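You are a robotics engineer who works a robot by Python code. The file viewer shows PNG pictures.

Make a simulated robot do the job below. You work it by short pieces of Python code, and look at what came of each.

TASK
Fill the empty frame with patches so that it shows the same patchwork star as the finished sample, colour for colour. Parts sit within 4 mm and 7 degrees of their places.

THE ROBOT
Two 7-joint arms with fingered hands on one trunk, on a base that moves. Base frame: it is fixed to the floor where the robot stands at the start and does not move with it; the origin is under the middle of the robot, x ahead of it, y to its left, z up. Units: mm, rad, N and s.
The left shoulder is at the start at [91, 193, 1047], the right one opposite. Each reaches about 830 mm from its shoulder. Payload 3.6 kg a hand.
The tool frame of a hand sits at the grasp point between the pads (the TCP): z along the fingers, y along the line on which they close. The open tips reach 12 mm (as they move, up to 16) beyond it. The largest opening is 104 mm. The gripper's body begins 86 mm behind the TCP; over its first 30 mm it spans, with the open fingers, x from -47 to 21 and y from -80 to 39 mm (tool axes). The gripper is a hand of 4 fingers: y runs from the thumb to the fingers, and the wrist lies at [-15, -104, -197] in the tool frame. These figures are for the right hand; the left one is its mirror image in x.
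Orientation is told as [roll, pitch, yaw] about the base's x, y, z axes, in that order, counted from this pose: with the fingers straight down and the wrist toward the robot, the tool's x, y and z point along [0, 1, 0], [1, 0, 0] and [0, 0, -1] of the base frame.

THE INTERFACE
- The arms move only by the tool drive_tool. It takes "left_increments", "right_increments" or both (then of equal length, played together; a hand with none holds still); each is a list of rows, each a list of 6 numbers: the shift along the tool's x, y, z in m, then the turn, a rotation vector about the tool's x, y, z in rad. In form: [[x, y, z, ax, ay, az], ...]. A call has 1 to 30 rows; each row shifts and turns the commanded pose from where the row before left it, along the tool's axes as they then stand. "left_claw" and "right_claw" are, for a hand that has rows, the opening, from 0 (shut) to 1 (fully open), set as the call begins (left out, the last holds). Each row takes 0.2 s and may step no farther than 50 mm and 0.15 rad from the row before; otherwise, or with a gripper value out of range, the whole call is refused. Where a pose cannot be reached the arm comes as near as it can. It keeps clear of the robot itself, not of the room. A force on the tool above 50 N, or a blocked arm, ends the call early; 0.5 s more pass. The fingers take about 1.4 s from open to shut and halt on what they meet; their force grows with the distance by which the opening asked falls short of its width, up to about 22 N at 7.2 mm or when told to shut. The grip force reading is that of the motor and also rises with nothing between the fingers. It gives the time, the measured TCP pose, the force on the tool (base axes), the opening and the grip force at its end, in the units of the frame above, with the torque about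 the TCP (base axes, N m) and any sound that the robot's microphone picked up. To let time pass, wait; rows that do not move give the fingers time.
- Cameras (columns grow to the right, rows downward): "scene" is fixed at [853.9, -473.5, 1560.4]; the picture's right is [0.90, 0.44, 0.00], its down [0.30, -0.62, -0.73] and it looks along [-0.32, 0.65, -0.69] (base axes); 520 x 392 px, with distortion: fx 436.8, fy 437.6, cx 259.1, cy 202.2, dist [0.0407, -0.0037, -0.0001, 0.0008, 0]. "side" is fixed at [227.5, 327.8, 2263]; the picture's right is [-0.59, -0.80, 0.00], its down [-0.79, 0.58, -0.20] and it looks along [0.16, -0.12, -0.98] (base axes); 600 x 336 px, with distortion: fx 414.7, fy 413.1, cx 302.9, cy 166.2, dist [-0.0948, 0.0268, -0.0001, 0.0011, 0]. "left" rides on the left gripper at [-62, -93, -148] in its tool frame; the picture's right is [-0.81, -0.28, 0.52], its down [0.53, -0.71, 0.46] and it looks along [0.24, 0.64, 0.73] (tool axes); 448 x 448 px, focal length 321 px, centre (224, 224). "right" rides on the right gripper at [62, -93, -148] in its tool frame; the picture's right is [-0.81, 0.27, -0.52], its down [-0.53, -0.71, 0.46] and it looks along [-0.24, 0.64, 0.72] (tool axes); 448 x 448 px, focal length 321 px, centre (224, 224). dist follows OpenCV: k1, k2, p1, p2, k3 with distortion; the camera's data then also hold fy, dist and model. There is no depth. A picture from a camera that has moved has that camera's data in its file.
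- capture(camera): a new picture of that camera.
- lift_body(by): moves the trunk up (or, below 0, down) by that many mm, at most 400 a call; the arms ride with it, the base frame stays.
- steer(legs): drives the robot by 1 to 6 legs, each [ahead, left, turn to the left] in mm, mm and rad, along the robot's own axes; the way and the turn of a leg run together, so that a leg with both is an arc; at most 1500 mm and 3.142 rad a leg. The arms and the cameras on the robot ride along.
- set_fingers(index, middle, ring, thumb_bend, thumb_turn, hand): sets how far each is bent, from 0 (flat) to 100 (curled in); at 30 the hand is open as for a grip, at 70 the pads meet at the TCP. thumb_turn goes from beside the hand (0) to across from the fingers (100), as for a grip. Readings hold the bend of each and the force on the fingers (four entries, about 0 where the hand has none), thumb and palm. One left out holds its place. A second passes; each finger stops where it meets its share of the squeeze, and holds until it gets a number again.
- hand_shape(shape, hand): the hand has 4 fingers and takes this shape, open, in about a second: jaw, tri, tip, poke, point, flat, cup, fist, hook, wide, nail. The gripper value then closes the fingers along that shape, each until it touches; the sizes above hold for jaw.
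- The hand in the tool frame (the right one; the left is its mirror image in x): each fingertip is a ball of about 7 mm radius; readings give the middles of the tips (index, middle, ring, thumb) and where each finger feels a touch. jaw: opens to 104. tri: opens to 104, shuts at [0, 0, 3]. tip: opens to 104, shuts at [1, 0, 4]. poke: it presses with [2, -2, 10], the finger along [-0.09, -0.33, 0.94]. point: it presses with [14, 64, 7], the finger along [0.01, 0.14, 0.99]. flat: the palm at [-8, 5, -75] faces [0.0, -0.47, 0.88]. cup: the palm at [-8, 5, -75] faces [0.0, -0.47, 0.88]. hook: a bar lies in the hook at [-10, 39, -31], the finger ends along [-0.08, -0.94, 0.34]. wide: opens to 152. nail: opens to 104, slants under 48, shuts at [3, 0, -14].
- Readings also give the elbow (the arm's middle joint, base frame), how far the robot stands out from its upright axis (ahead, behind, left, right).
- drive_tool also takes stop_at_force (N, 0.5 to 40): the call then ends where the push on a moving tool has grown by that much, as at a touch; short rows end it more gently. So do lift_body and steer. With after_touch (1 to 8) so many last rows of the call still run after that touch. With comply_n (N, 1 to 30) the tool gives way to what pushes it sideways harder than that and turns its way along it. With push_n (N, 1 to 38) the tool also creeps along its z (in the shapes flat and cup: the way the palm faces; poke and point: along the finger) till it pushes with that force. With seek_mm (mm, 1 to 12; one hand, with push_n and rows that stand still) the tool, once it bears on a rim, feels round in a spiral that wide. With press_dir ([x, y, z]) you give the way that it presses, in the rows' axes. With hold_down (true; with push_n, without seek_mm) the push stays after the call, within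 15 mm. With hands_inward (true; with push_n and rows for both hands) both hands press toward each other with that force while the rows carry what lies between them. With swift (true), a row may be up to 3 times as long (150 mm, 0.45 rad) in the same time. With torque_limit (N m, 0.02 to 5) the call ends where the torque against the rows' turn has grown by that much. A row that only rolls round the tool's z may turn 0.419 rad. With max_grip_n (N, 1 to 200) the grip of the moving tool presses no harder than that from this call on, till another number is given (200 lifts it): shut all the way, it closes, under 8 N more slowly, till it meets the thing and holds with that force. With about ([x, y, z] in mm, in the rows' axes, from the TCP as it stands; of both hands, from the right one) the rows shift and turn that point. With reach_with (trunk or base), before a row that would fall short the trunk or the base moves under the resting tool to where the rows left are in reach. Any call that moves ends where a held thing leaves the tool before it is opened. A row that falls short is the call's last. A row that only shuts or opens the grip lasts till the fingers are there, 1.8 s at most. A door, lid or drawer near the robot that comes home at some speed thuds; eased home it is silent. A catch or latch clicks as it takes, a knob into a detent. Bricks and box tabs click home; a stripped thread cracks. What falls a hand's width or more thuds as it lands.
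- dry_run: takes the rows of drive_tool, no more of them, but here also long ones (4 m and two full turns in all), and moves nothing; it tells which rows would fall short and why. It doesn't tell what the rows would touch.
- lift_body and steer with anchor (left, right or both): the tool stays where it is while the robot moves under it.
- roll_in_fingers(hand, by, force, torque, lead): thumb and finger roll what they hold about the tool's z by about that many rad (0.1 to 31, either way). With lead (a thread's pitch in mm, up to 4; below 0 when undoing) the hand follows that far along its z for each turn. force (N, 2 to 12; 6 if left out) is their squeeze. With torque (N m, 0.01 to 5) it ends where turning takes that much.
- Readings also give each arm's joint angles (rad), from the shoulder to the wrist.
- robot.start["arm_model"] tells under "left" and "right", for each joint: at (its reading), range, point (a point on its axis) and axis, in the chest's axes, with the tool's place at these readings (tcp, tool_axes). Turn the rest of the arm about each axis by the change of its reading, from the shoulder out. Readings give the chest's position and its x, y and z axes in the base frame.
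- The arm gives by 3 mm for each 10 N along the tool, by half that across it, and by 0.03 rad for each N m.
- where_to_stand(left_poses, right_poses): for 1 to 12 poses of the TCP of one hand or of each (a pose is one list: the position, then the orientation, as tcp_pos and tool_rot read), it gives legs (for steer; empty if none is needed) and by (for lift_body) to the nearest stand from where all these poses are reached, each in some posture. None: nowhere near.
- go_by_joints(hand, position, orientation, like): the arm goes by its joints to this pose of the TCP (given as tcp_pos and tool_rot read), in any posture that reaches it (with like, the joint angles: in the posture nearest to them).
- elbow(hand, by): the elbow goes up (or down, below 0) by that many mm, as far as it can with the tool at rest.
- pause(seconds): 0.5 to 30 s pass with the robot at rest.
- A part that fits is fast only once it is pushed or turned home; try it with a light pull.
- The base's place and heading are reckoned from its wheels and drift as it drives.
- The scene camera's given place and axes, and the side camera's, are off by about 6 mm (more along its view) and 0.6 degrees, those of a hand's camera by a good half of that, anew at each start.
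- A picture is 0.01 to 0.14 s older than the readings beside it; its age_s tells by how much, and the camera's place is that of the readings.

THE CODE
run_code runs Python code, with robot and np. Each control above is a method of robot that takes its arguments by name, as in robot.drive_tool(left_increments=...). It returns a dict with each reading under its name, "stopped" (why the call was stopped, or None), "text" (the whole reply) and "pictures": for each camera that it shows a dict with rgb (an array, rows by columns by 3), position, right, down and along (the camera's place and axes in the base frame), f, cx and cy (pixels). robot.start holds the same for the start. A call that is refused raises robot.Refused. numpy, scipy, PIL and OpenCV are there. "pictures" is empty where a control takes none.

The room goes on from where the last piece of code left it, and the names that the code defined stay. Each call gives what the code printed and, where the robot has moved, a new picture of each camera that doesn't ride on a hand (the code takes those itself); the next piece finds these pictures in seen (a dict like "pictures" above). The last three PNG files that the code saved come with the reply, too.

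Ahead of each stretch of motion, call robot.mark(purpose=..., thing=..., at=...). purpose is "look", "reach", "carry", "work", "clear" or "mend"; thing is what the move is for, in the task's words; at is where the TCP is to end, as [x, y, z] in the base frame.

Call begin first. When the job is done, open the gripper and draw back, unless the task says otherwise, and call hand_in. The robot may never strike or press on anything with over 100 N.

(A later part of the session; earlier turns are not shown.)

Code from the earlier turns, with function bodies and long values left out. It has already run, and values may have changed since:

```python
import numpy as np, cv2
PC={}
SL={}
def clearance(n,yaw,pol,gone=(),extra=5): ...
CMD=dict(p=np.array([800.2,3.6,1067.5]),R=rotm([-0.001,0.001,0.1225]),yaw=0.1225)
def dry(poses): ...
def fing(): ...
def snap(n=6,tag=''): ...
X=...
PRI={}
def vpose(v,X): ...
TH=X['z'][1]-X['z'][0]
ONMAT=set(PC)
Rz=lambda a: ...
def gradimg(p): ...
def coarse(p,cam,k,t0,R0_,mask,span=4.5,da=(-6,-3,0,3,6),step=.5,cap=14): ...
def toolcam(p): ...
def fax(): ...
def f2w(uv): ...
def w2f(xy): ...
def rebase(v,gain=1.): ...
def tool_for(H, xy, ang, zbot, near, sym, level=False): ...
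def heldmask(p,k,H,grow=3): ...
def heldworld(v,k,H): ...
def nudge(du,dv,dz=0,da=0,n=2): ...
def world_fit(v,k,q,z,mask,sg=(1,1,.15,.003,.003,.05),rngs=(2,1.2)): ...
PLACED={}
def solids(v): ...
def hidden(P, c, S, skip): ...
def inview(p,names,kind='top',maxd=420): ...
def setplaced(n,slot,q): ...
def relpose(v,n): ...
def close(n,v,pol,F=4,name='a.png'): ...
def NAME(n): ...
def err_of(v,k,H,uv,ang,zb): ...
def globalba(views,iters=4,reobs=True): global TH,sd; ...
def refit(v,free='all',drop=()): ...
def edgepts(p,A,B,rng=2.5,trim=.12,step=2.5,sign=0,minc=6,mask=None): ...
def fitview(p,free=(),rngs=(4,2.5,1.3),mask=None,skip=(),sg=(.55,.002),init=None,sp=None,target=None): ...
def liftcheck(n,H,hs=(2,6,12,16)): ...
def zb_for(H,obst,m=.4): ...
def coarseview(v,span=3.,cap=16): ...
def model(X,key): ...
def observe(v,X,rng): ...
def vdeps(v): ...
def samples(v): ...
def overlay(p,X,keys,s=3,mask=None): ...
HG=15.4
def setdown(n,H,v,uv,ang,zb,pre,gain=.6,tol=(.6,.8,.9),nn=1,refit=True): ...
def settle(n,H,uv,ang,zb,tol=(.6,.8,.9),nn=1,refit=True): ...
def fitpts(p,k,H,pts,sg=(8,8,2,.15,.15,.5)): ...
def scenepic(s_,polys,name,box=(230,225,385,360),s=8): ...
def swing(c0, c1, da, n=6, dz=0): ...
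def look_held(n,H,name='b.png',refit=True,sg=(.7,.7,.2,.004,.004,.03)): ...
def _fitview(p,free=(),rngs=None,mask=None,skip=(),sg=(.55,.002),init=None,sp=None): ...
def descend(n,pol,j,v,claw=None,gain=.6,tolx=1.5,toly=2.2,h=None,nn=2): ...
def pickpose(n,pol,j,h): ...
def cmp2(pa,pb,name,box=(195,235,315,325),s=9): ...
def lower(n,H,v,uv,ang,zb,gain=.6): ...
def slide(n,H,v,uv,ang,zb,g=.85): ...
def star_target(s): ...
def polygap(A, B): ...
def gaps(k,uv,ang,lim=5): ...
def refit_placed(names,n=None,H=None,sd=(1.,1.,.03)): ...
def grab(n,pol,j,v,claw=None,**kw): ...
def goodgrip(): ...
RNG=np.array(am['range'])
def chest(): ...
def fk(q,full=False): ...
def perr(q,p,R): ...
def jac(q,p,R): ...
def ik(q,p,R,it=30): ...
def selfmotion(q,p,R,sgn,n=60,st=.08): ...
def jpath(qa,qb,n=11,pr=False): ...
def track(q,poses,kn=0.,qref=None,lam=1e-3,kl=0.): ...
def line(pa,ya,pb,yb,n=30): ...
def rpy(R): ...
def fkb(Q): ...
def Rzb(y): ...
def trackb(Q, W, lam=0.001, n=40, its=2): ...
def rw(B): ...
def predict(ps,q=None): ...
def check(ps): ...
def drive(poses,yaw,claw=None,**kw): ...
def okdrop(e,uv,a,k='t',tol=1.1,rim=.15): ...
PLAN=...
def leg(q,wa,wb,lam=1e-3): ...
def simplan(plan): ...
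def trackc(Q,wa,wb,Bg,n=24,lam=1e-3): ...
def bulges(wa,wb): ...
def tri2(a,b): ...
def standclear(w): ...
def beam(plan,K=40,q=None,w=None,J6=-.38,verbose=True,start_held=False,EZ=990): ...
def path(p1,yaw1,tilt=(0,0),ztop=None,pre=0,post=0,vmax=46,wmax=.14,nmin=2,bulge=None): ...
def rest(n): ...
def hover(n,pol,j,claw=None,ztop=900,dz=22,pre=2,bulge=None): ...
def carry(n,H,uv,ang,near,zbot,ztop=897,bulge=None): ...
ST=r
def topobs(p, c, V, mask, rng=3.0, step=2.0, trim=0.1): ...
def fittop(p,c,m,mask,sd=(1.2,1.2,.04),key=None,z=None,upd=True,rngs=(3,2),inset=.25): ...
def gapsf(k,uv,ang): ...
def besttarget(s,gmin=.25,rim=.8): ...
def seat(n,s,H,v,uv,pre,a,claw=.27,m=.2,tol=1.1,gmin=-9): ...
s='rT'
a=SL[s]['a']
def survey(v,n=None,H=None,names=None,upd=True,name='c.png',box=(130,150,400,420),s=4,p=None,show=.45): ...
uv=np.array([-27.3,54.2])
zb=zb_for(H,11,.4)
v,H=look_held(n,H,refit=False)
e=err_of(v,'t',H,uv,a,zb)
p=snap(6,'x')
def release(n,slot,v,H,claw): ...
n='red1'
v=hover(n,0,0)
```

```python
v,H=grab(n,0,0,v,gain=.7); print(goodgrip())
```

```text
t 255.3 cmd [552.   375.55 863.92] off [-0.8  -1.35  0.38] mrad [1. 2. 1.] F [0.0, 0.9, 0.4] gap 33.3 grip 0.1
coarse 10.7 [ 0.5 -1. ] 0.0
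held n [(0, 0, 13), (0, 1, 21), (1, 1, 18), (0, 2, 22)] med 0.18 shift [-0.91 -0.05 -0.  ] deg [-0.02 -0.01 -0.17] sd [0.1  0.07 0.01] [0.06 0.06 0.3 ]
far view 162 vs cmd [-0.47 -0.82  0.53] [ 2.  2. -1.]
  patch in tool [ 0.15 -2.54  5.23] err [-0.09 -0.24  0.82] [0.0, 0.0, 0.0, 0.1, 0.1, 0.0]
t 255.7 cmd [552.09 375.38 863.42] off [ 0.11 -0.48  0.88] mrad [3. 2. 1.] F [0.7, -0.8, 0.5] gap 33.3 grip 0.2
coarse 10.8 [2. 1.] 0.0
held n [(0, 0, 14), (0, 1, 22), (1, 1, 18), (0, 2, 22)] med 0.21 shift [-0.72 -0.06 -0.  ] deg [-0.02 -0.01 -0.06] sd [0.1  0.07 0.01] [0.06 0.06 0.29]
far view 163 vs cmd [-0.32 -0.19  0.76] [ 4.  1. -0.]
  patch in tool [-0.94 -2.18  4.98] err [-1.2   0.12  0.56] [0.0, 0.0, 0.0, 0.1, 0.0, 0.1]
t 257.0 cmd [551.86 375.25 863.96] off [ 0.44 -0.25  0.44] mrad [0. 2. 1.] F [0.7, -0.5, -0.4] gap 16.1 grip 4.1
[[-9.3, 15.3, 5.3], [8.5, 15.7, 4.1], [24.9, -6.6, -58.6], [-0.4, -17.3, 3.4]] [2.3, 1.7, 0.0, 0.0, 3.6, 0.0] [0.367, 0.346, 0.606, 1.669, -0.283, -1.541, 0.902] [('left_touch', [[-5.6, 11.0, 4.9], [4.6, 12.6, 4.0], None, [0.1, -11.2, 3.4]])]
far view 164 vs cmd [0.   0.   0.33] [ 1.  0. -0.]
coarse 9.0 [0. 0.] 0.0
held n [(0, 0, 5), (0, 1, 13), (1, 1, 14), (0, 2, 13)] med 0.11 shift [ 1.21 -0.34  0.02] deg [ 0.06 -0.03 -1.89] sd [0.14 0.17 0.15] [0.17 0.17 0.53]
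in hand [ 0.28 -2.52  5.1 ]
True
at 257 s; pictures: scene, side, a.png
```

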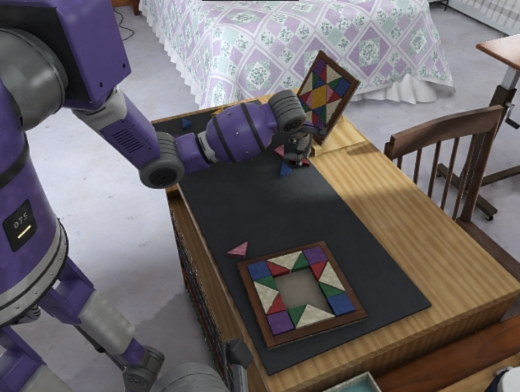

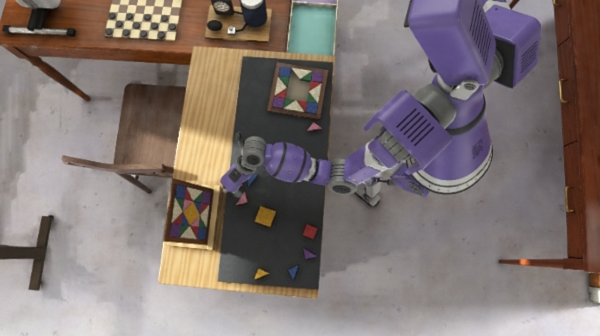

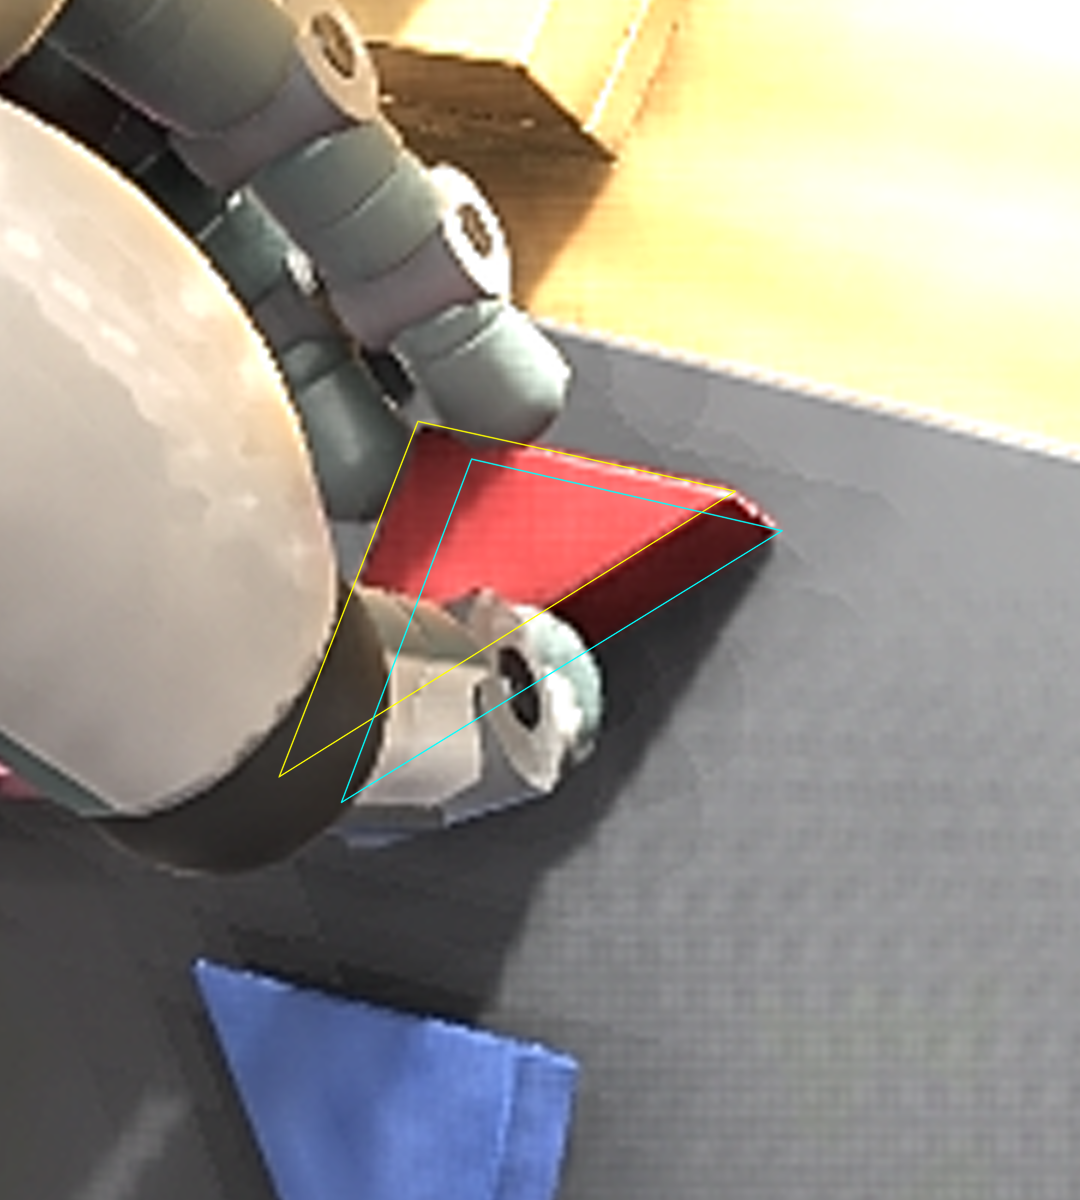

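```python
s='rR'; a=SL[s]['a']; uv=besttarget(s); pre=star_target(s)[1]*1.15; print(SL[s]['uv'],uv,gaps('t',uv,a),gaps('t',uv+pre,a))
carry(n,H,uv+pre,a,89,X['z'][2]+15)
v,H=look_held(n,H,sg=(1,1,.2,.004,.004,.04)); print(H[0], err_of(v,'t',H,uv+pre,a,15),ST['left_elbow'])
survey(v,n,H); print(besttarget(s),gaps('t',uv,a))
```

```text
[53.33 26.67] [54.13 26.47] {'blueS2': 0.4, 'green3': 1.3, 'cream4': 0.8, 'green4': 1.7, 'rim': 0.8} {'blueS2': 1.8, 'green3': 2.6, 'cream4': 2.5, 'green4': 2.6, 'rim': 4.6}
cost 18.5 ['red1', 'blue1', 'blue2']
bulge [47.32 24.24  0.    0.  ] rows 16
predicted [ 0.68 -0.22 -0.17  1.52 -0.83 -1.88  1.35] margin 0.12 max j6 -1.55 max step 0.04
t 260.7 cmd [751.06 -15.49 885.38] off [ 0.14 -0.71  0.62] mrad [-0. -1.  3.] F [0.0, 0.4, 0.1] gap 16.0 grip 4.1
[[-7.2, 13.3, 3.8], [8.5, 15.7, 4.1], [25.4, -6.4, -61.6], [-0.4, -17.3, 3.4]] [2.4, 1.9, 0.0, 0.1, 3.4, 0.0] [0.719, -0.058, -0.36, 1.531, -0.599, -2.011, 1.504] [('left_touch', [[-4.1, 9.9, 4.9], [4.5, 11.7, 4.9], None, [-0.2, -10.9, 5.3]])]
view 165 n 291 med 0.25 p80 0.38 dev [-0.94  0.44  0.46] [-0.7 -0.2  1.4] sd [0.08 0.1  0.14] vs cmd [-1.07 -0.4   1.04] [ 0. -3.  4.]
held n [(0, 0, 5), (0, 1, 13), (1, 1, 14), (0, 2, 13)] med 0.26 shift [ 0.09 -0.49  0.08] deg [-0.17 -0.02  0.4 ] sd [0.15 0.19 0.19] [0.22 0.23 0.54]
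held: uv [50.18 23.67] ang 44.82 underside over floor [15.93 15.87 16.1 ] tcp over floor 32.13
[ 0.37 -3.01  5.18] [ 0.17  1.42 -0.96  0.18] [461.2, -49.2, 1000.2]
green3   gT   [27.51 52.85] moved [-0.63 -0.11] off [ 0.84 -0.48] ang 1.2 sd [0.52 0.36] [17 11  0] inset 0.28 med 0.16
[54.13 26.27] {'blueS2': 0.2, 'green3': 1.2, 'cream4': 1.0, 'green4': 2.0, 'rim': 0.8}
at 261 s; pictures: scene, side, b.png, c.png
```

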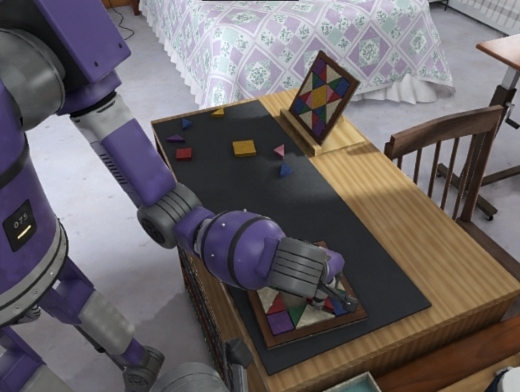

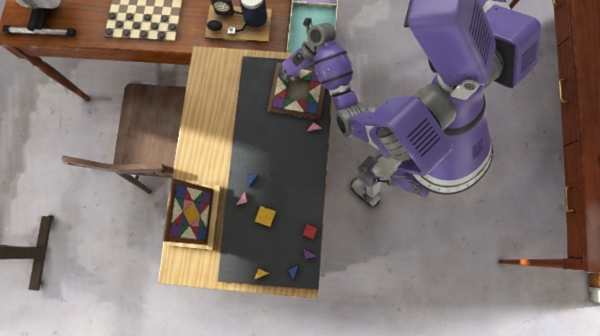

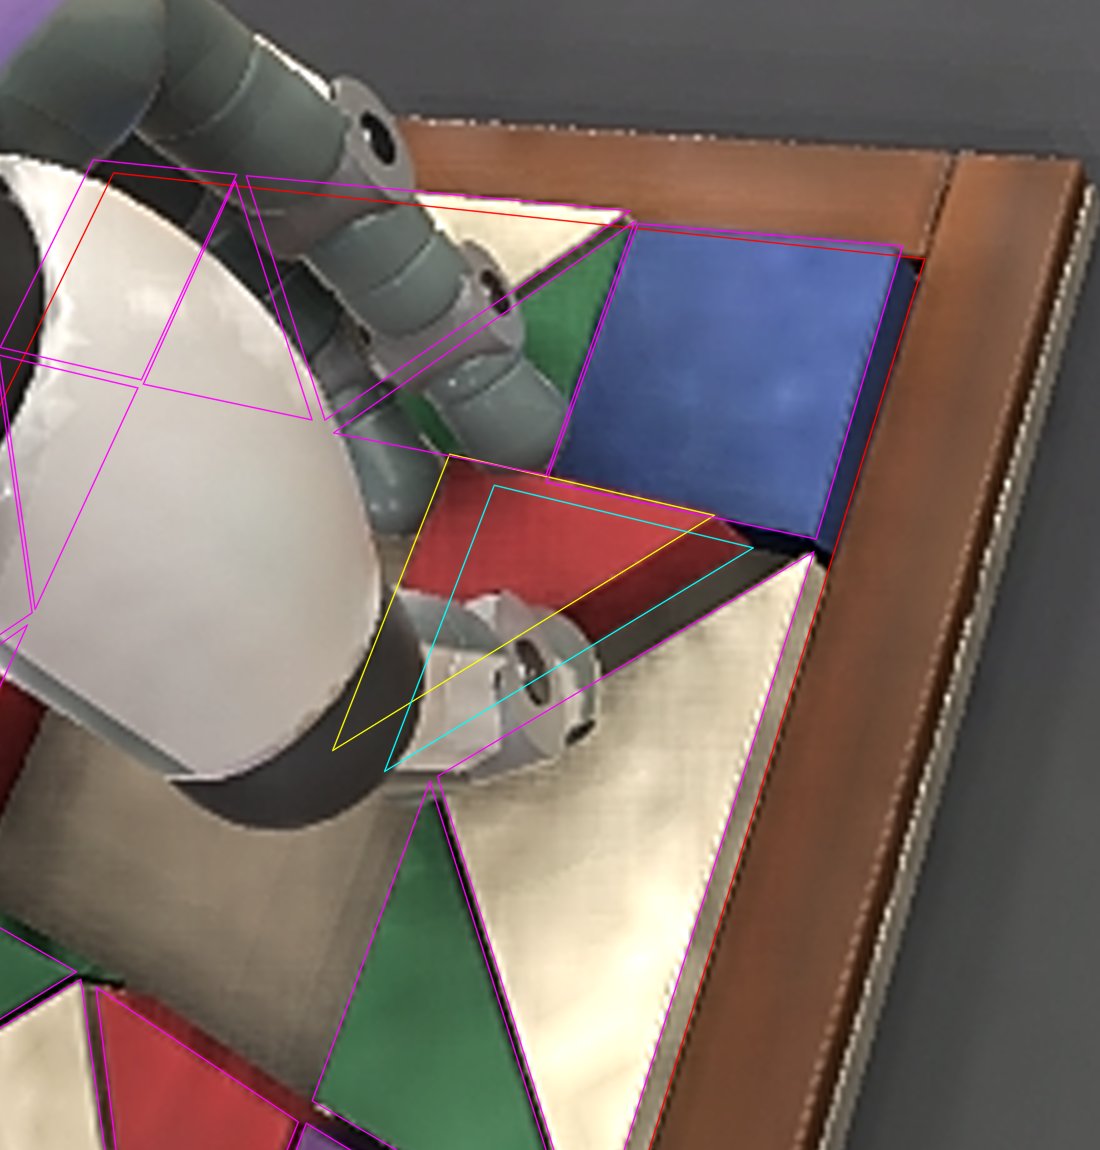

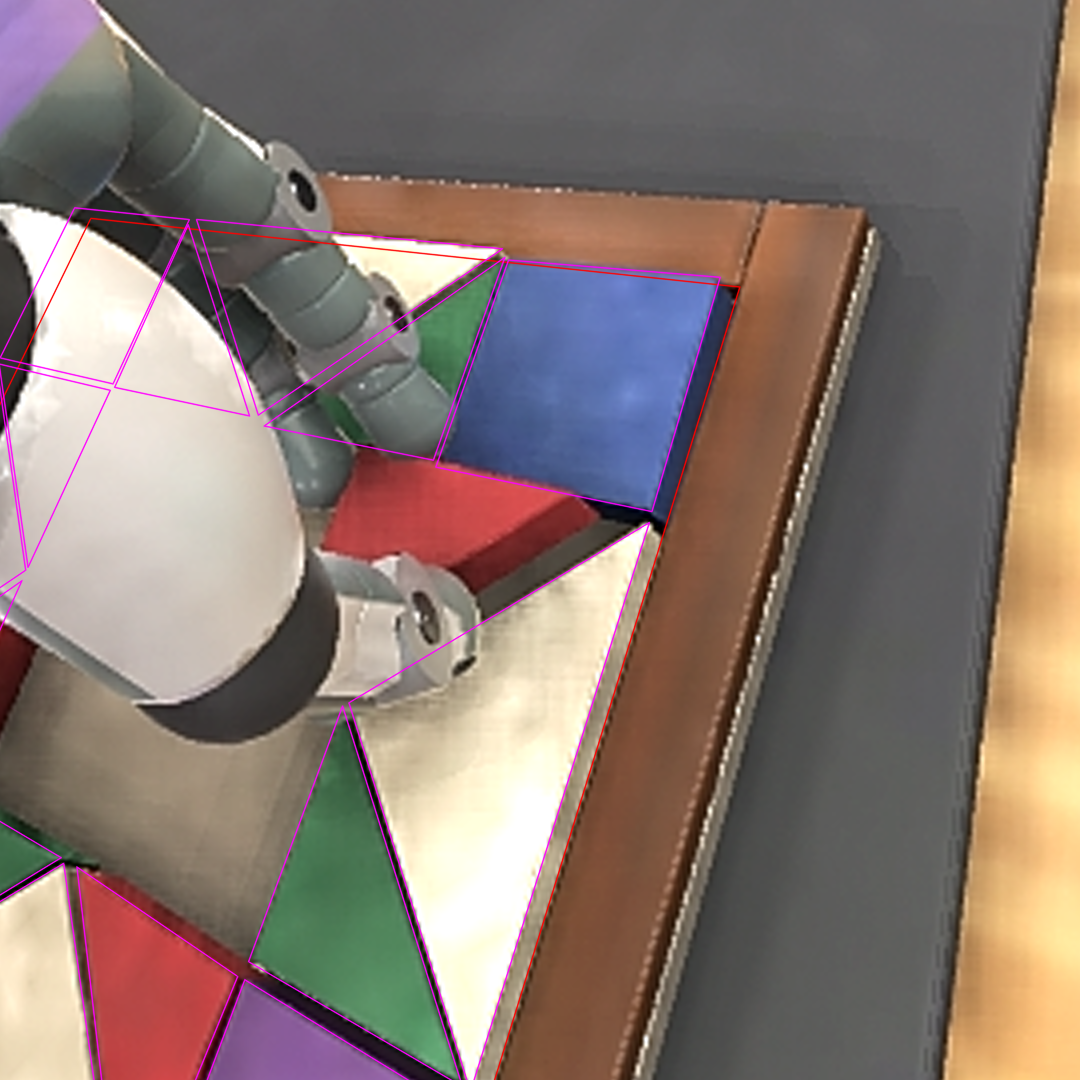

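```python
uv=np.array([54.15,26.3])
v=seat(n,s,H,v,uv,pre*.85,a,claw=.27,m=.5); fing()
```

```text
t 261.8 cmd [751.59 -15.41 879.5 ] off [ 1.11 -0.49 -1.9 ] mrad [-0. -3. -4.] F [0.6, 0.1, 1.5] gap 16.0 grip 4.0
view 166 n 275 med 0.21 p80 0.33 dev [-0.78  0.62  0.66] [-1.   0.3  1.8] sd [0.08 0.1  0.14] vs cmd [ 0.43  0.09 -0.68] [-1. -3. -3.]
held: uv [51.21 25.52] ang 44.83 underside over floor [8.3  8.26 8.52] tcp over floor 24.52
  err [-0.27 -0.39  0.68  0.17] [3.8, 1.9, 0.0, 0.1, 3.9, 0.1] [[-5.8, 11.9, 6.9], [4.4, 12.8, 3.7], None, [-0.1, -12.6, 5.5]]
[0.6, 0.1, 1.5]
  now {'blueS2': 1.1, 'green3': 2.1, 'cream4': 2.4, 'green4': 2.4, 'rim': 3.7}
t 262.6 cmd [754.08 -16.91 879.88] off [-1.28  1.71 -1.78] mrad [-1. -1.  0.] F [-0.9, 0.6, 3.8] gap 16.0 grip 4.2
view 167 n 273 med 0.17 p80 0.29 dev [ 0.25 -0.17  0.67] [-0.6 -0.4  1.8] sd [0.08 0.1  0.14] vs cmd [-1.04  1.3  -1.28] [ 0. -3.  2.]
held: uv [52.12 26.07] ang 45.26 underside over floor [8.1  8.04 8.26] tcp over floor 24.3
  err [ 2.05  0.23  0.8  -0.26] [4.4, 2.1, 0.1, 0.0, 5.3, 0.0] [[-5.9, 11.4, 8.0], [4.8, 11.8, 3.8], None, [0.6, -14.8, 7.2]]
[-0.9, 0.6, 3.8]
Traceback (most recent call last):
  File "code160", line 2, in <module>
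    v=seat(n,s,H,v,uv,pre*.85,a,claw=.27,m=.5); fing()
  File "code148", line 10, in seat
    if np.linalg.norm(F)>3: globals()['v']=v; raise RuntimeError('touch %s'%F)
                                              ^^^^^^^^^^^^^^^^^^^^^^^^^^^^^^^^
RuntimeError: touch [-0.9, 0.6, 3.8]
at 263 s; pictures: scene, side, b.png
```

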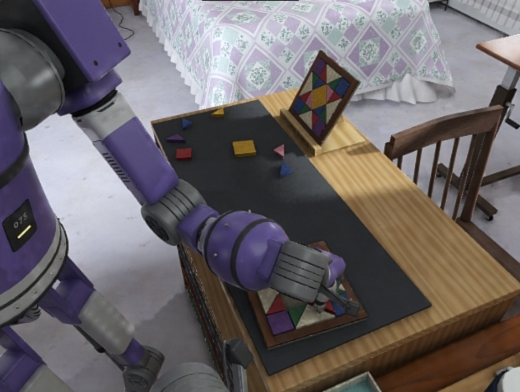

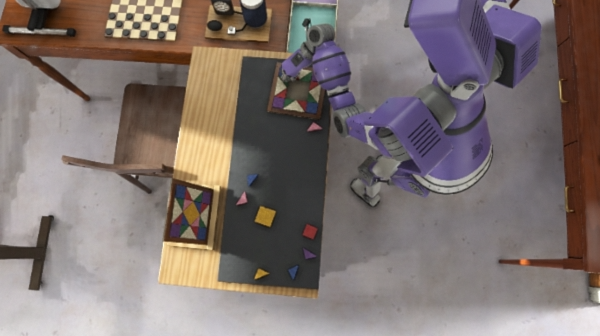

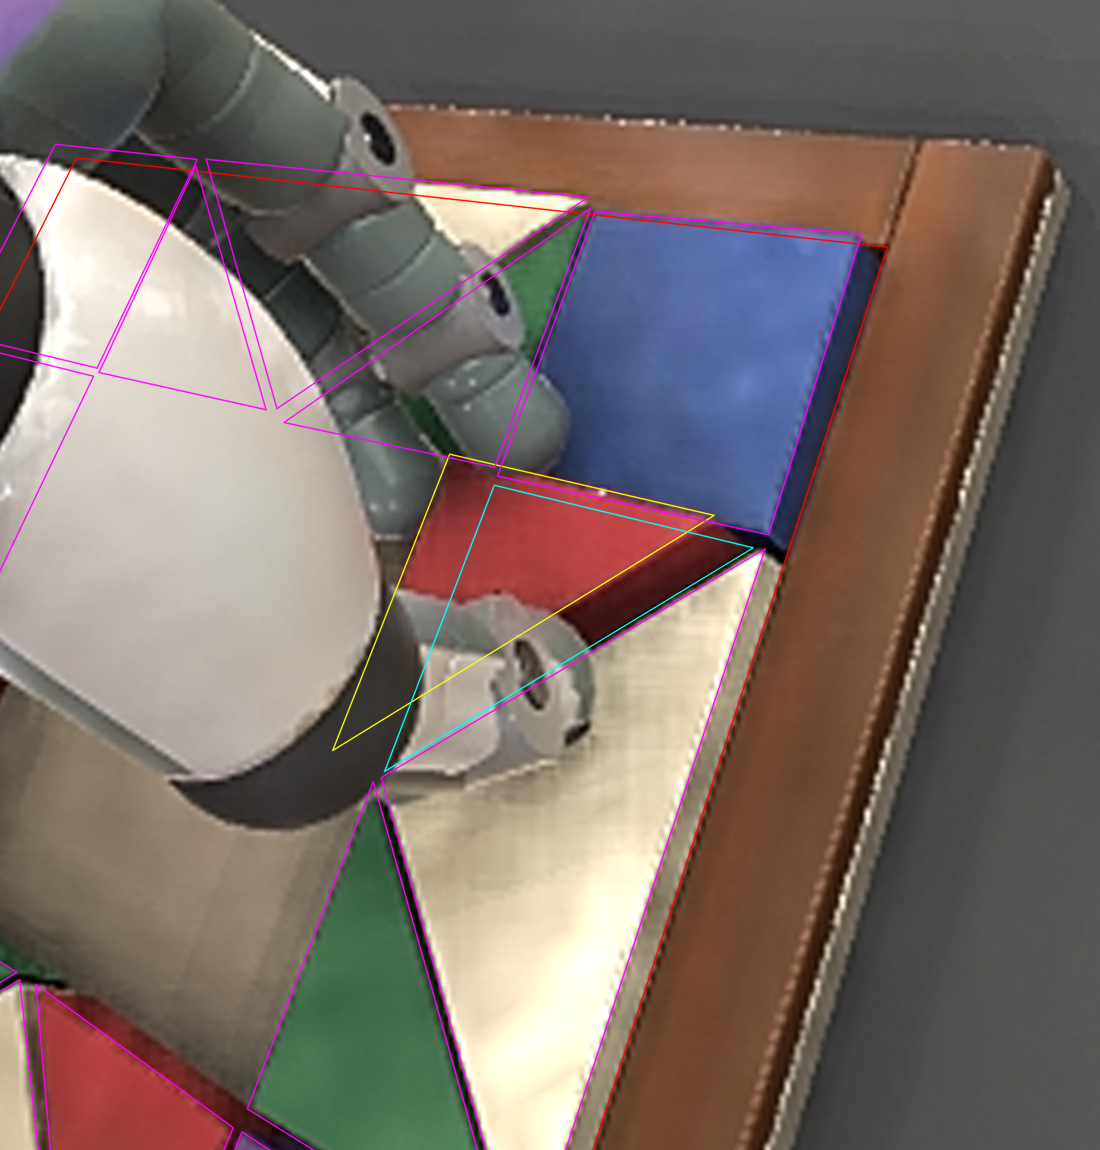

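```python
zb=zb_for(H,11,.6); nudge(0,0,1.8,0,n=1)
v,H=look_held(n,H,refit=True); e=err_of(v,'t',H,uv,a,zb); print(e); fing()
if okdrop(e,uv,a,tol=1.0) and ST['left_ft_force'][2]<1.4:
    v=release(n,s,v,H,.27); survey(v)
```

```text
t 263.6 cmd [754.08 -16.91 881.68] off [ 0.62  0.21 -0.98] mrad [-1. -1.  0.] F [0.8, -0.8, 0.7] gap 15.5 grip 4.0
view 168 n 270 med 0.19 p80 0.34 dev [-0.68  0.23  0.75] [-0.8 -0.9  2.4] sd [0.08 0.11 0.14] vs cmd [ 0.2   0.61 -0.8 ] [-2. -3.  4.]
held n [(0, 0, 6), (0, 1, 13), (1, 1, 14), (0, 2, 13)] med 0.23 shift [-0.03 -0.17  0.07] deg [-0.14 -0.03  0.1 ] sd [0.14 0.18 0.19] [0.22 0.22 0.51]
held: uv [53.64 26.39] ang 45.27 underside over floor [10.32 10.22 10.49] tcp over floor 26.58
[ 0.53 -0.08 -1.31 -0.27]
[[-7.2, 13.3, 3.8], [8.5, 15.7, 4.1], [25.4, -6.4, -61.6], [0.2, -16.7, 3.0]] [2.6, 1.7, 0.0, 0.0, 3.3, 0.0] [0.742, -0.035, -0.393, 1.492, -0.546, -2.011, 1.559] [('left_touch', [[-5.3, 9.6, 5.2], [4.9, 11.2, 5.5], None, [1.3, -11.3, 5.1]])]
  now {'blueS2': 0.3, 'green3': 1.3, 'cream4': 1.2, 'green4': 1.6, 'rim': 1.4}
at 264 s; pictures: scene, side, b.png
```

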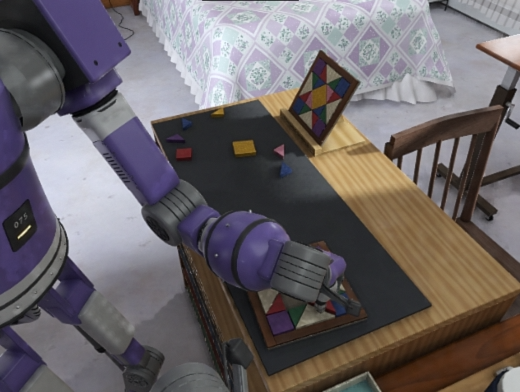

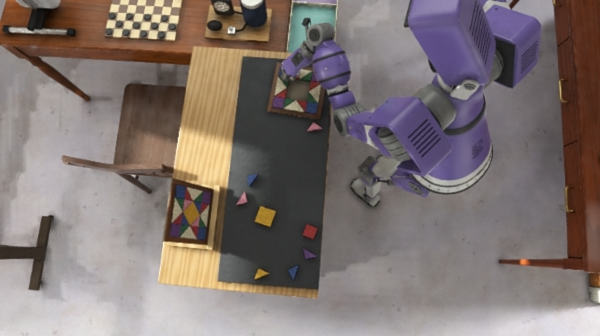

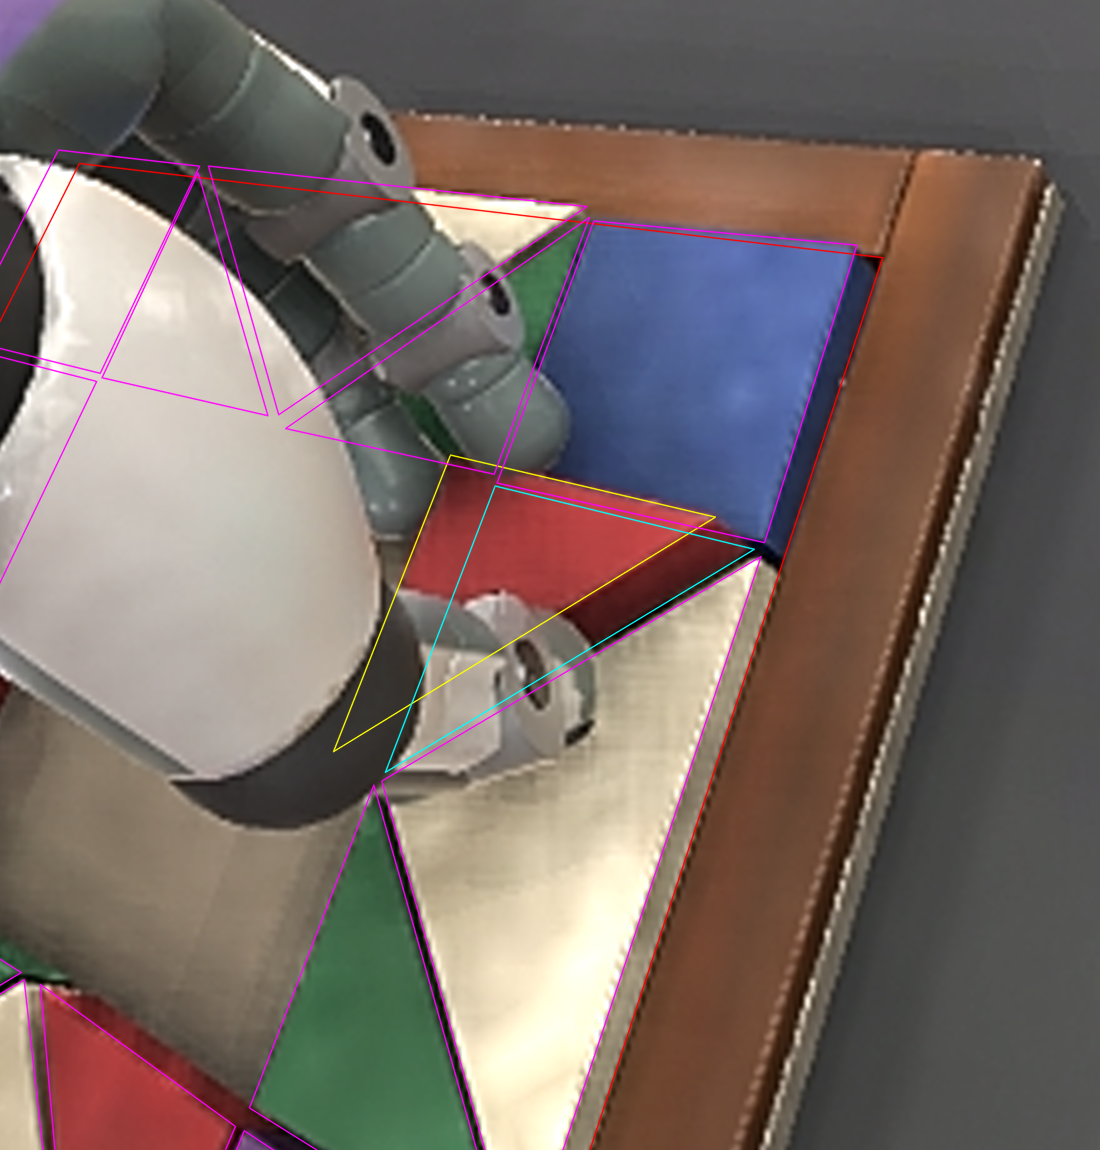

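```python
nudge(.4,-.2,-.9,0,n=1)
v,H=look_held(n,H,refit=False); e=err_of(v,'t',H,uv,a,zb); print(e); fing()
if okdrop(e,uv,a,tol=1.1) and ST['left_ft_force'][2]<1.6:
    v=release(n,s,v,H,.27); survey(v)
```

```text
t 264.1 cmd [754.21 -17.33 880.78] off [ 0.09 -0.67 -0.88] mrad [-1.  0.  0.] F [-0.1, -0.7, 0.1] gap 14.4 grip 4.8
view 169 n 270 med 0.18 p80 0.34 dev [ 0.06  0.16 -0.24] [-0.4 -1.1  2.5] sd [0.08 0.11 0.14] vs cmd [ 0.39  0.1  -1.06] [-0. -2.  3.]
held: uv [54.52 25.98] ang 45.22 underside over floor [9.19 9.07 9.31] tcp over floor 25.42
[-0.35  0.33 -0.15 -0.22]
[[-7.2, 13.3, 3.8], [8.5, 15.7, 4.1], [25.4, -6.4, -61.6], [1.1, -17.6, 2.9]] [2.6, 1.6, 0.1, 0.0, 3.1, 0.0] [0.742, -0.037, -0.393, 1.487, -0.548, -2.007, 1.56] [('left_touch', [[-4.6, 9.5, 4.9], [4.7, 11.8, 5.4], None, [1.0, -11.5, 4.6]])]
  now {'blueS2': 0.7, 'green3': 1.8, 'cream4': 0.3, 'green4': 1.9, 'rim': 0.5}
t 265.7 cmd [754.21 -17.33 880.78] off [ 0.19 -0.67 -0.78] mrad [-1. -1.  0.] F [0.9, -1.1, 0.2] gap 25.4 grip 0.0
view 170 n 299 med 0.19 p80 0.35 dev [-0.13  0.11 -0.33] [ 0.9 -1.2  1.9] sd [0.07 0.1  0.14] vs cmd [ 0.28  0.05 -1.01] [ 1. -3.  3.]
[0.0, 0.0, 0.0, 0.0, 0.0, 0.1]
red1     rR   [54.15 26.36] moved [-0.35  0.39] off [ 0.82 -0.31] ang -0.6 sd [0.12 0.12] [15 18 26] inset 0.47 med 0.06
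at 266 s; pictures: scene, side, b.png, c.png
```

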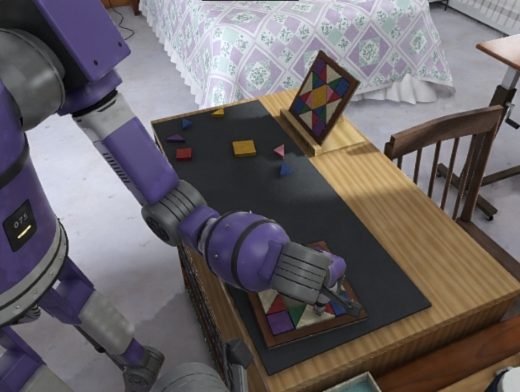

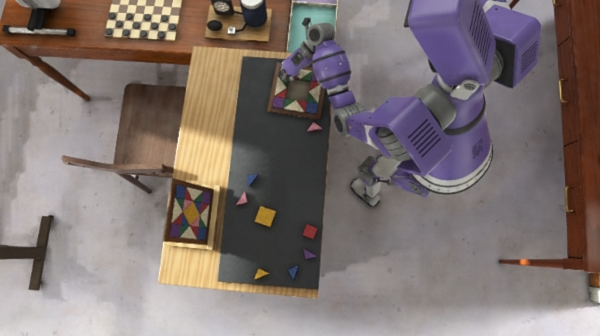

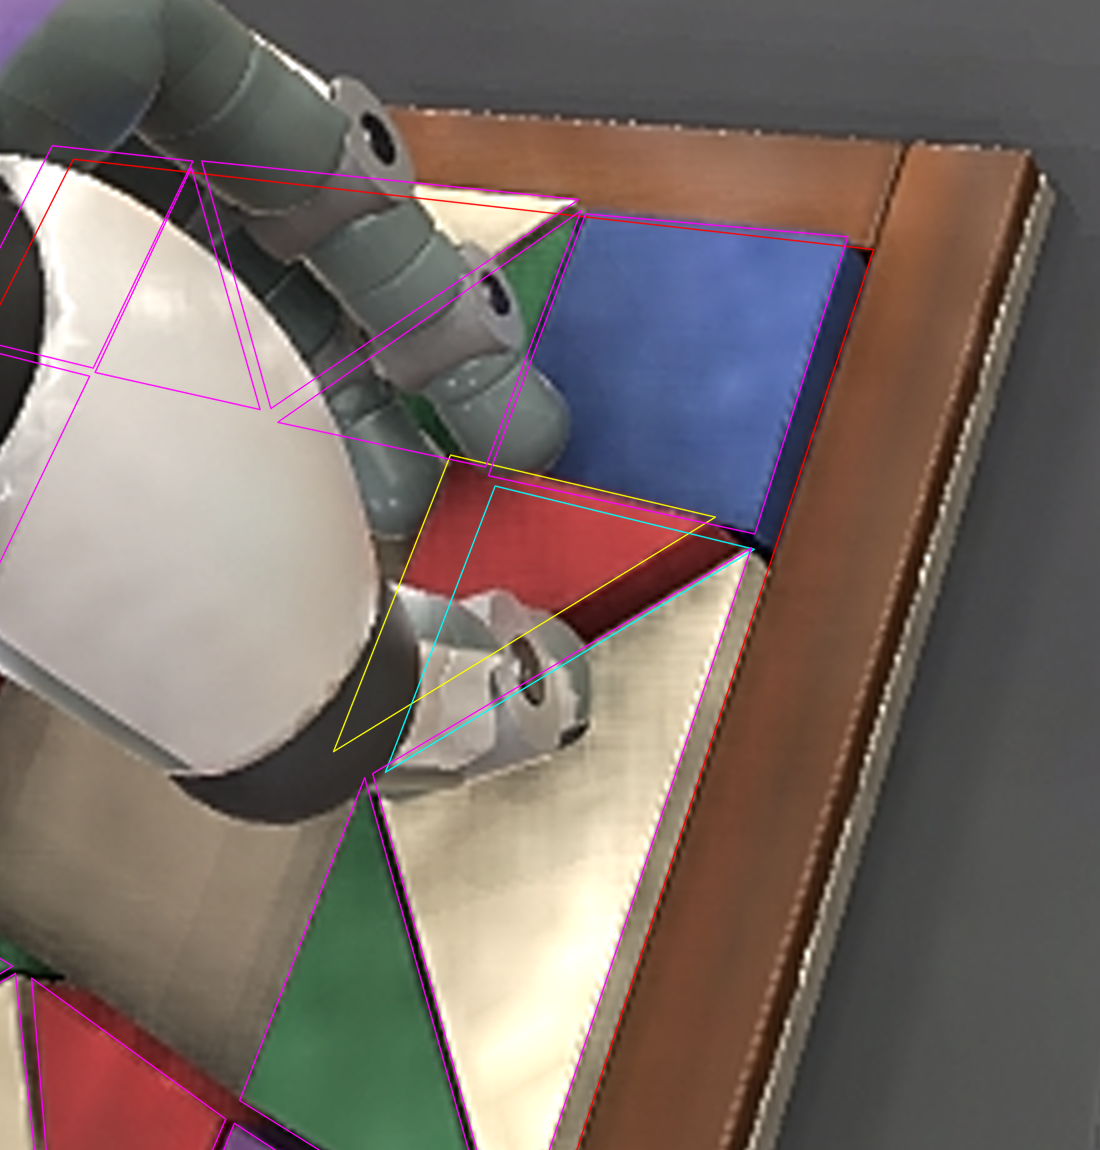

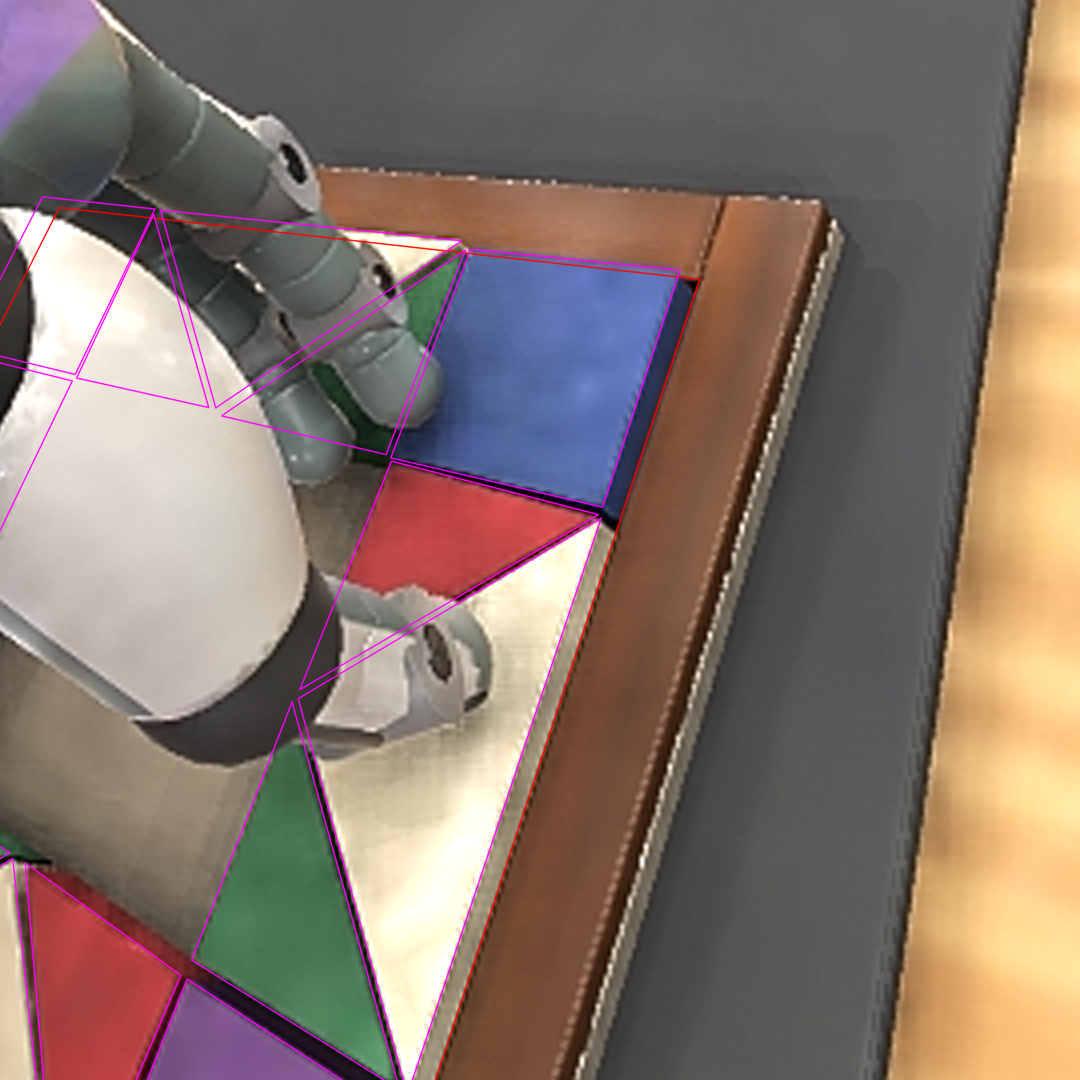

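```python
n='blue1'; print(clearance(n,pickpose(n,0,0,HG)[1],0,gone=tuple(PLACED)))
BM=beam(PLAN[6:],K=20)
def check(ps,mmin=.04):
    t=dry(ps)
    if not t.startswith('every row is in reach'): raise RuntimeError(t)
    o=predict(ps); mm=np.minimum(o-RNG[:,0],RNG[:,1]-o); mm[:,5]+=.15; m=mm[4:].min(); print('predicted',o[-1],'margin',round(m,2),'max j6',o[:,5].max().round(2),'max step',np.abs(np.diff(o,axis=0)).max().round(2))
    if m<mmin or o[:,5].max()>-.2: raise RuntimeError('posture risk')
```

```text
(np.float64(43.0), 'pink1')
cost 36.8 ['blue1', 'blue2', 'pink1', 'pink2', 'yellow']
blue1     16 [85.28 55.79  0.   -0.9 ] [-0.44  0.85  0.63  1.79  1.05 -0.84 -0.06] margin 0.05 j6 -0.83 L 4.3 elbow z 997
bTL       89 [-71.38 -41.73   0.    -0.6 ] [ 0.52 -0.13 -0.11  1.77 -0.8  -1.9   1.25] margin 0.11 j6 -0.84 L 3.5 elbow z 959
blue2     34 [ 71.53 102.51   0.     0.  ] [-0.72  0.34  1.31  1.49  1.53 -1.03 -0.88] margin 0.14 j6 -0.96 L 4.1 elbow z 966
bBR      -91 [0. 0. 0. 0.] [ 0.77  0.56 -0.48  1.57  1.32 -1.57 -1.24] margin 0.39 j6 -1.05 L 3.2 elbow z 1042
pink1     21 [-0. -0.  0.  0.] [-0.32  0.72  0.82  1.61  1.11 -0.99 -0.35] margin 0.47 j6 -0.99 L 2.3 elbow z 1043
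pBL       -1 [0. 0. 0. 0.] [ 0.19  0.41 -0.15  2.21  0.27 -1.37  0.23] margin 0.28 j6 -1.00 L 1.8 elbow z 982
pink2    -27 [-0. -0.  0.  0.] [-0.27  0.75  0.13  2.33  0.83 -1.04 -0.21] margin 0.19 j6 -1.04 L 1.0 elbow z 984
pTR       -1 [0. 0. 0. 0.] [ 0.44  0.37 -0.23  1.95  0.29 -1.36  0.22] margin 0.19 j6 -1.06 L 1.2 elbow z 986
yellow    35 [-0. -0.  0.  0.] [-0.61  0.53  0.96  1.86  1.02 -0.9  -0.1 ] margin 0.31 j6 -0.90 L 2.1 elbow z 986
Y         -1 [0. 0. 0. 0.] [ 0.32  0.41 -0.21  2.09  0.29 -1.37  0.25] margin 0.26 j6 -0.91 L 2.0 elbow z 985
at 266 s; pictures: none, as the robot has not moved
```

```python
beam.__defaults__=(40,None,None,-.38,True,False,955)
BM=beam(PLAN[6:],K=20)
BM2=beam([('blue2',0,0,'bTL',89),('blue1',0,0,'bBR',-91)]+PLAN[8:],K=20)
```

```text
cost 34.5 ['blue1', 'blue2', 'pink1', 'pink2', 'yellow']
blue1     16 [85.28 55.79  0.   -0.9 ] [-0.44  0.85  0.63  1.79  1.05 -0.84 -0.06] margin 0.05 j6 -0.83 L 4.3 elbow z 997
bTL       89 [-71.38 -41.73   0.    -0.6 ] [ 0.52 -0.13 -0.11  1.77 -0.8  -1.9   1.25] margin 0.11 j6 -0.84 L 3.5 elbow z 959
blue2     34 [ 71.53 102.51   0.     0.  ] [-0.72  0.34  1.31  1.49  1.53 -1.03 -0.88] margin 0.14 j6 -0.96 L 4.1 elbow z 966
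bBR      -91 [0. 0. 0. 0.] [ 0.77  0.56 -0.48  1.57  1.32 -1.57 -1.24] margin 0.39 j6 -1.05 L 3.2 elbow z 1042
pink1     21 [-0. -0.  0.  0.] [-0.32  0.72  0.82  1.61  1.11 -0.99 -0.35] margin 0.47 j6 -0.99 L 2.3 elbow z 1043
pBL       -1 [0. 0. 0. 0.] [ 0.19  0.41 -0.15  2.21  0.27 -1.37  0.23] margin 0.28 j6 -1.00 L 1.8 elbow z 982
pink2    -27 [-0. -0.  0.  0.] [-0.27  0.75  0.13  2.33  0.83 -1.04 -0.21] margin 0.19 j6 -1.04 L 1.0 elbow z 984
pTR       -1 [0. 0. 0. 0.] [ 0.44  0.37 -0.23  1.95  0.29 -1.36  0.22] margin 0.19 j6 -1.06 L 1.2 elbow z 986
yellow    35 [-0. -0.  0.  0.] [-0.61  0.53  0.96  1.86  1.02 -0.9  -0.1 ] margin 0.31 j6 -0.90 L 2.1 elbow z 986
Y         -1 [0. 0. 0. 0.] [ 0.32  0.41 -0.21  2.09  0.29 -1.37  0.25] margin 0.26 j6 -0.91 L 2.0 elbow z 985
cost 33.1 ['blue2', 'blue1', 'pink1', 'pink2', 'yellow']
blue2     34 [ 73.49 101.12   0.    -0.9 ] [-0.9   0.4   1.16  1.49  1.73 -0.83 -0.9 ] margin 0.03 j6 -0.75 L 5.0 elbow z 988
bTL       89 [ 0.   0.   0.  -0.6] [ 0.52 -0.19 -0.06  1.77 -0.86 -1.85  1.2 ] margin 0.13 j6 -0.70 L 4.7 elbow z 959
blue1     16 [34.26 20.03  0.    0.  ] [-0.16  0.6   0.73  1.79  0.92 -1.13 -0.29] margin 0.18 j6 -1.13 L 2.8 elbow z 965
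bBR      -91 [0. 0. 0. 0.] [ 0.75  0.53 -0.43  1.57  1.28 -1.61 -1.25] margin 0.40 j6 -1.14 L 2.1 elbow z 1036
pink1     21 [-0. -0.  0.  0.] [-0.25  0.68  0.84  1.61  1.07 -1.06 -0.39] margin 0.43 j6 -1.06 L 2.2 elbow z 1037
pBL       -1 [0. 0. 0. 0.] [ 0.18  0.33 -0.1   2.21  0.26 -1.39  0.15] margin 0.28 j6 -1.06 L 1.8 elbow z 975
pink2    -27 [-0. -0.  0.  0.] [-0.25  0.66  0.16  2.33  0.83 -1.11 -0.29] margin 0.19 j6 -1.11 L 1.0 elbow z 976
pTR       -1 [0. 0. 0. 0.] [ 0.42  0.31 -0.18  1.95  0.26 -1.38  0.15] margin 0.19 j6 -1.13 L 1.2 elbow z 980
yellow    35 [-0. -0.  0.  0.] [-0.53  0.48  0.99  1.86  0.99 -0.98 -0.16] margin 0.31 j6 -0.98 L 2.0 elbow z 980
Y         -1 [0. 0. 0. 0.] [ 0.31  0.35 -0.16  2.09  0.26 -1.39  0.18] margin 0.26 j6 -0.99 L 1.9 elbow z 977
at 266 s; pictures: none, as the robot has not moved
```

```python
pos,y=pickpose(n,0,0,HG)
for b in([0,0,0,0],[0,0,0,-.3],[42,28,0,-.3],[85,56,0,-.3]):
    ps=path(pos+[0,0,22],y,ztop=900,pre=2,bulge=b); o=predict(ps); print(b,len(ps),dry(ps)[:60].replace('\n',' '),o[:,5].min(),o[-1],np.abs(np.diff(o,axis=0)).max().round(2))
    Hs=beam(PLAN[6:8],K=20,q=o[-1],w=np.r_[pos[:2],875,y],start_held=True,verbose=False); print([ (h[0],h[2],round(h[5],2)) for h in Hs])
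```

```text
[0, 0, 0, 0] 13 every row is in reach left fingertips at the last pose, as n -2.00713 [-0.44  0.85  0.66  1.82  1.05 -0.87 -0.06] 0.14
cost 13.5 ['blue1', 'blue2']
[('bTL', array([-71.38, -41.73,   0.  ,  -0.6 ]), np.float64(-0.85)), ('blue2', array([ 71.53, 102.51,   0.  ,   0.  ]), np.float64(-0.97)), ('bBR', array([0., 0., 0., 0.]), np.float64(-1.05))]
[0, 0, 0, -0.3] 20 every row is in reach left fingertips at the last pose, as n -2.00713 [-0.43  0.84  0.66  1.82  1.05 -0.88 -0.06] 0.07
cost 13.2 ['blue1', 'blue2']
[('bTL', array([-71.38, -41.73,   0.  ,  -0.6 ]), np.float64(-0.86)), ('blue2', array([ 71.53, 102.51,   0.  ,   0.  ]), np.float64(-0.97)), ('bBR', array([0., 0., 0., 0.]), np.float64(-1.06))]
[42, 28, 0, -0.3] 20 every row is in reach left fingertips at the last pose, as n -2.00713 [-0.37  0.79  0.68  1.82  1.03 -0.94 -0.11] 0.06
cost 12.3 ['blue1', 'blue2']
[('bTL', array([-71.38, -41.73,   0.  ,   0.  ]), np.float64(-0.94)), ('blue2', array([ 71.53, 102.51,   0.  ,   0.  ]), np.float64(-0.98)), ('bBR', array([0., 0., 0., 0.]), np.float64(-1.07))]
[85, 56, 0, -0.3] 20 every row is in reach left fingertips at the last pose, as n -2.00713 [-0.34  0.76  0.68  1.82  1.02 -0.98 -0.13] 0.06
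cost 12.2 ['blue1', 'blue2']
[('bTL', array([-71.38, -41.73,   0.  ,   0.  ]), np.float64(-0.97)), ('blue2', array([ 71.53, 102.51,   0.  ,   0.  ]), np.float64(-1.01)), ('bBR', array([0., 0., 0., 0.]), np.float64(-1.1))]
at 266 s; pictures: scene, side
```

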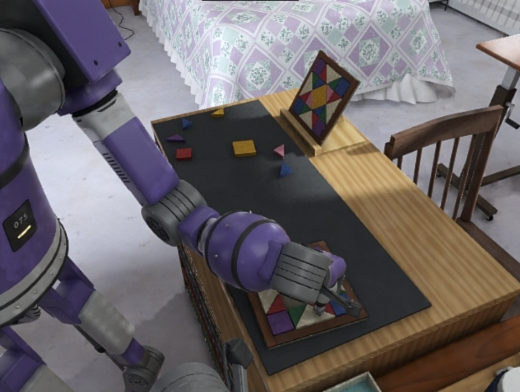

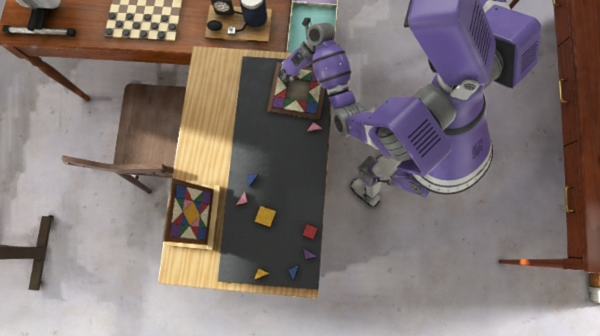

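```python
v=hover(n,0,0,claw=.32,bulge=np.array([55,36,0,0.]))
```

```text
bulge [55. 36.  0.  0.] rows 14
predicted [-0.38  0.8   0.67  1.82  1.03 -0.94 -0.1 ] margin 0.15 max j6 -0.94 max step 0.12
t 269.6 cmd [531.21 323.82 885.62] off [ 1.39 -2.02  0.08] mrad [ 1.  2. -5.] F [0.3, 0.4, -0.3] gap 29.9 grip 0.1
coarse 9.6 [-1.  0.] -2.0
held n [(0, 0, 9), (0, 1, 14), (1, 1, 16), (0, 2, 21)] med 0.18 shift [-0.58 -0.11 -0.  ] deg [-0.01  0.    2.11] sd [0.09 0.12 0.01] [0.06 0.06 0.35]
far view 171 vs cmd [ 1.79 -2.09  0.81] [ 2.  3. -5.]
blue1 [527.36 323.24   0.29] in tool [ 2.97 -4.92 27.25] [-0.332, 0.761, 0.684, 1.829, 1.005, -0.991, -0.126] [172.9, 171.1, 1082.9]
at 270 s; pictures: scene, side, a.png
```

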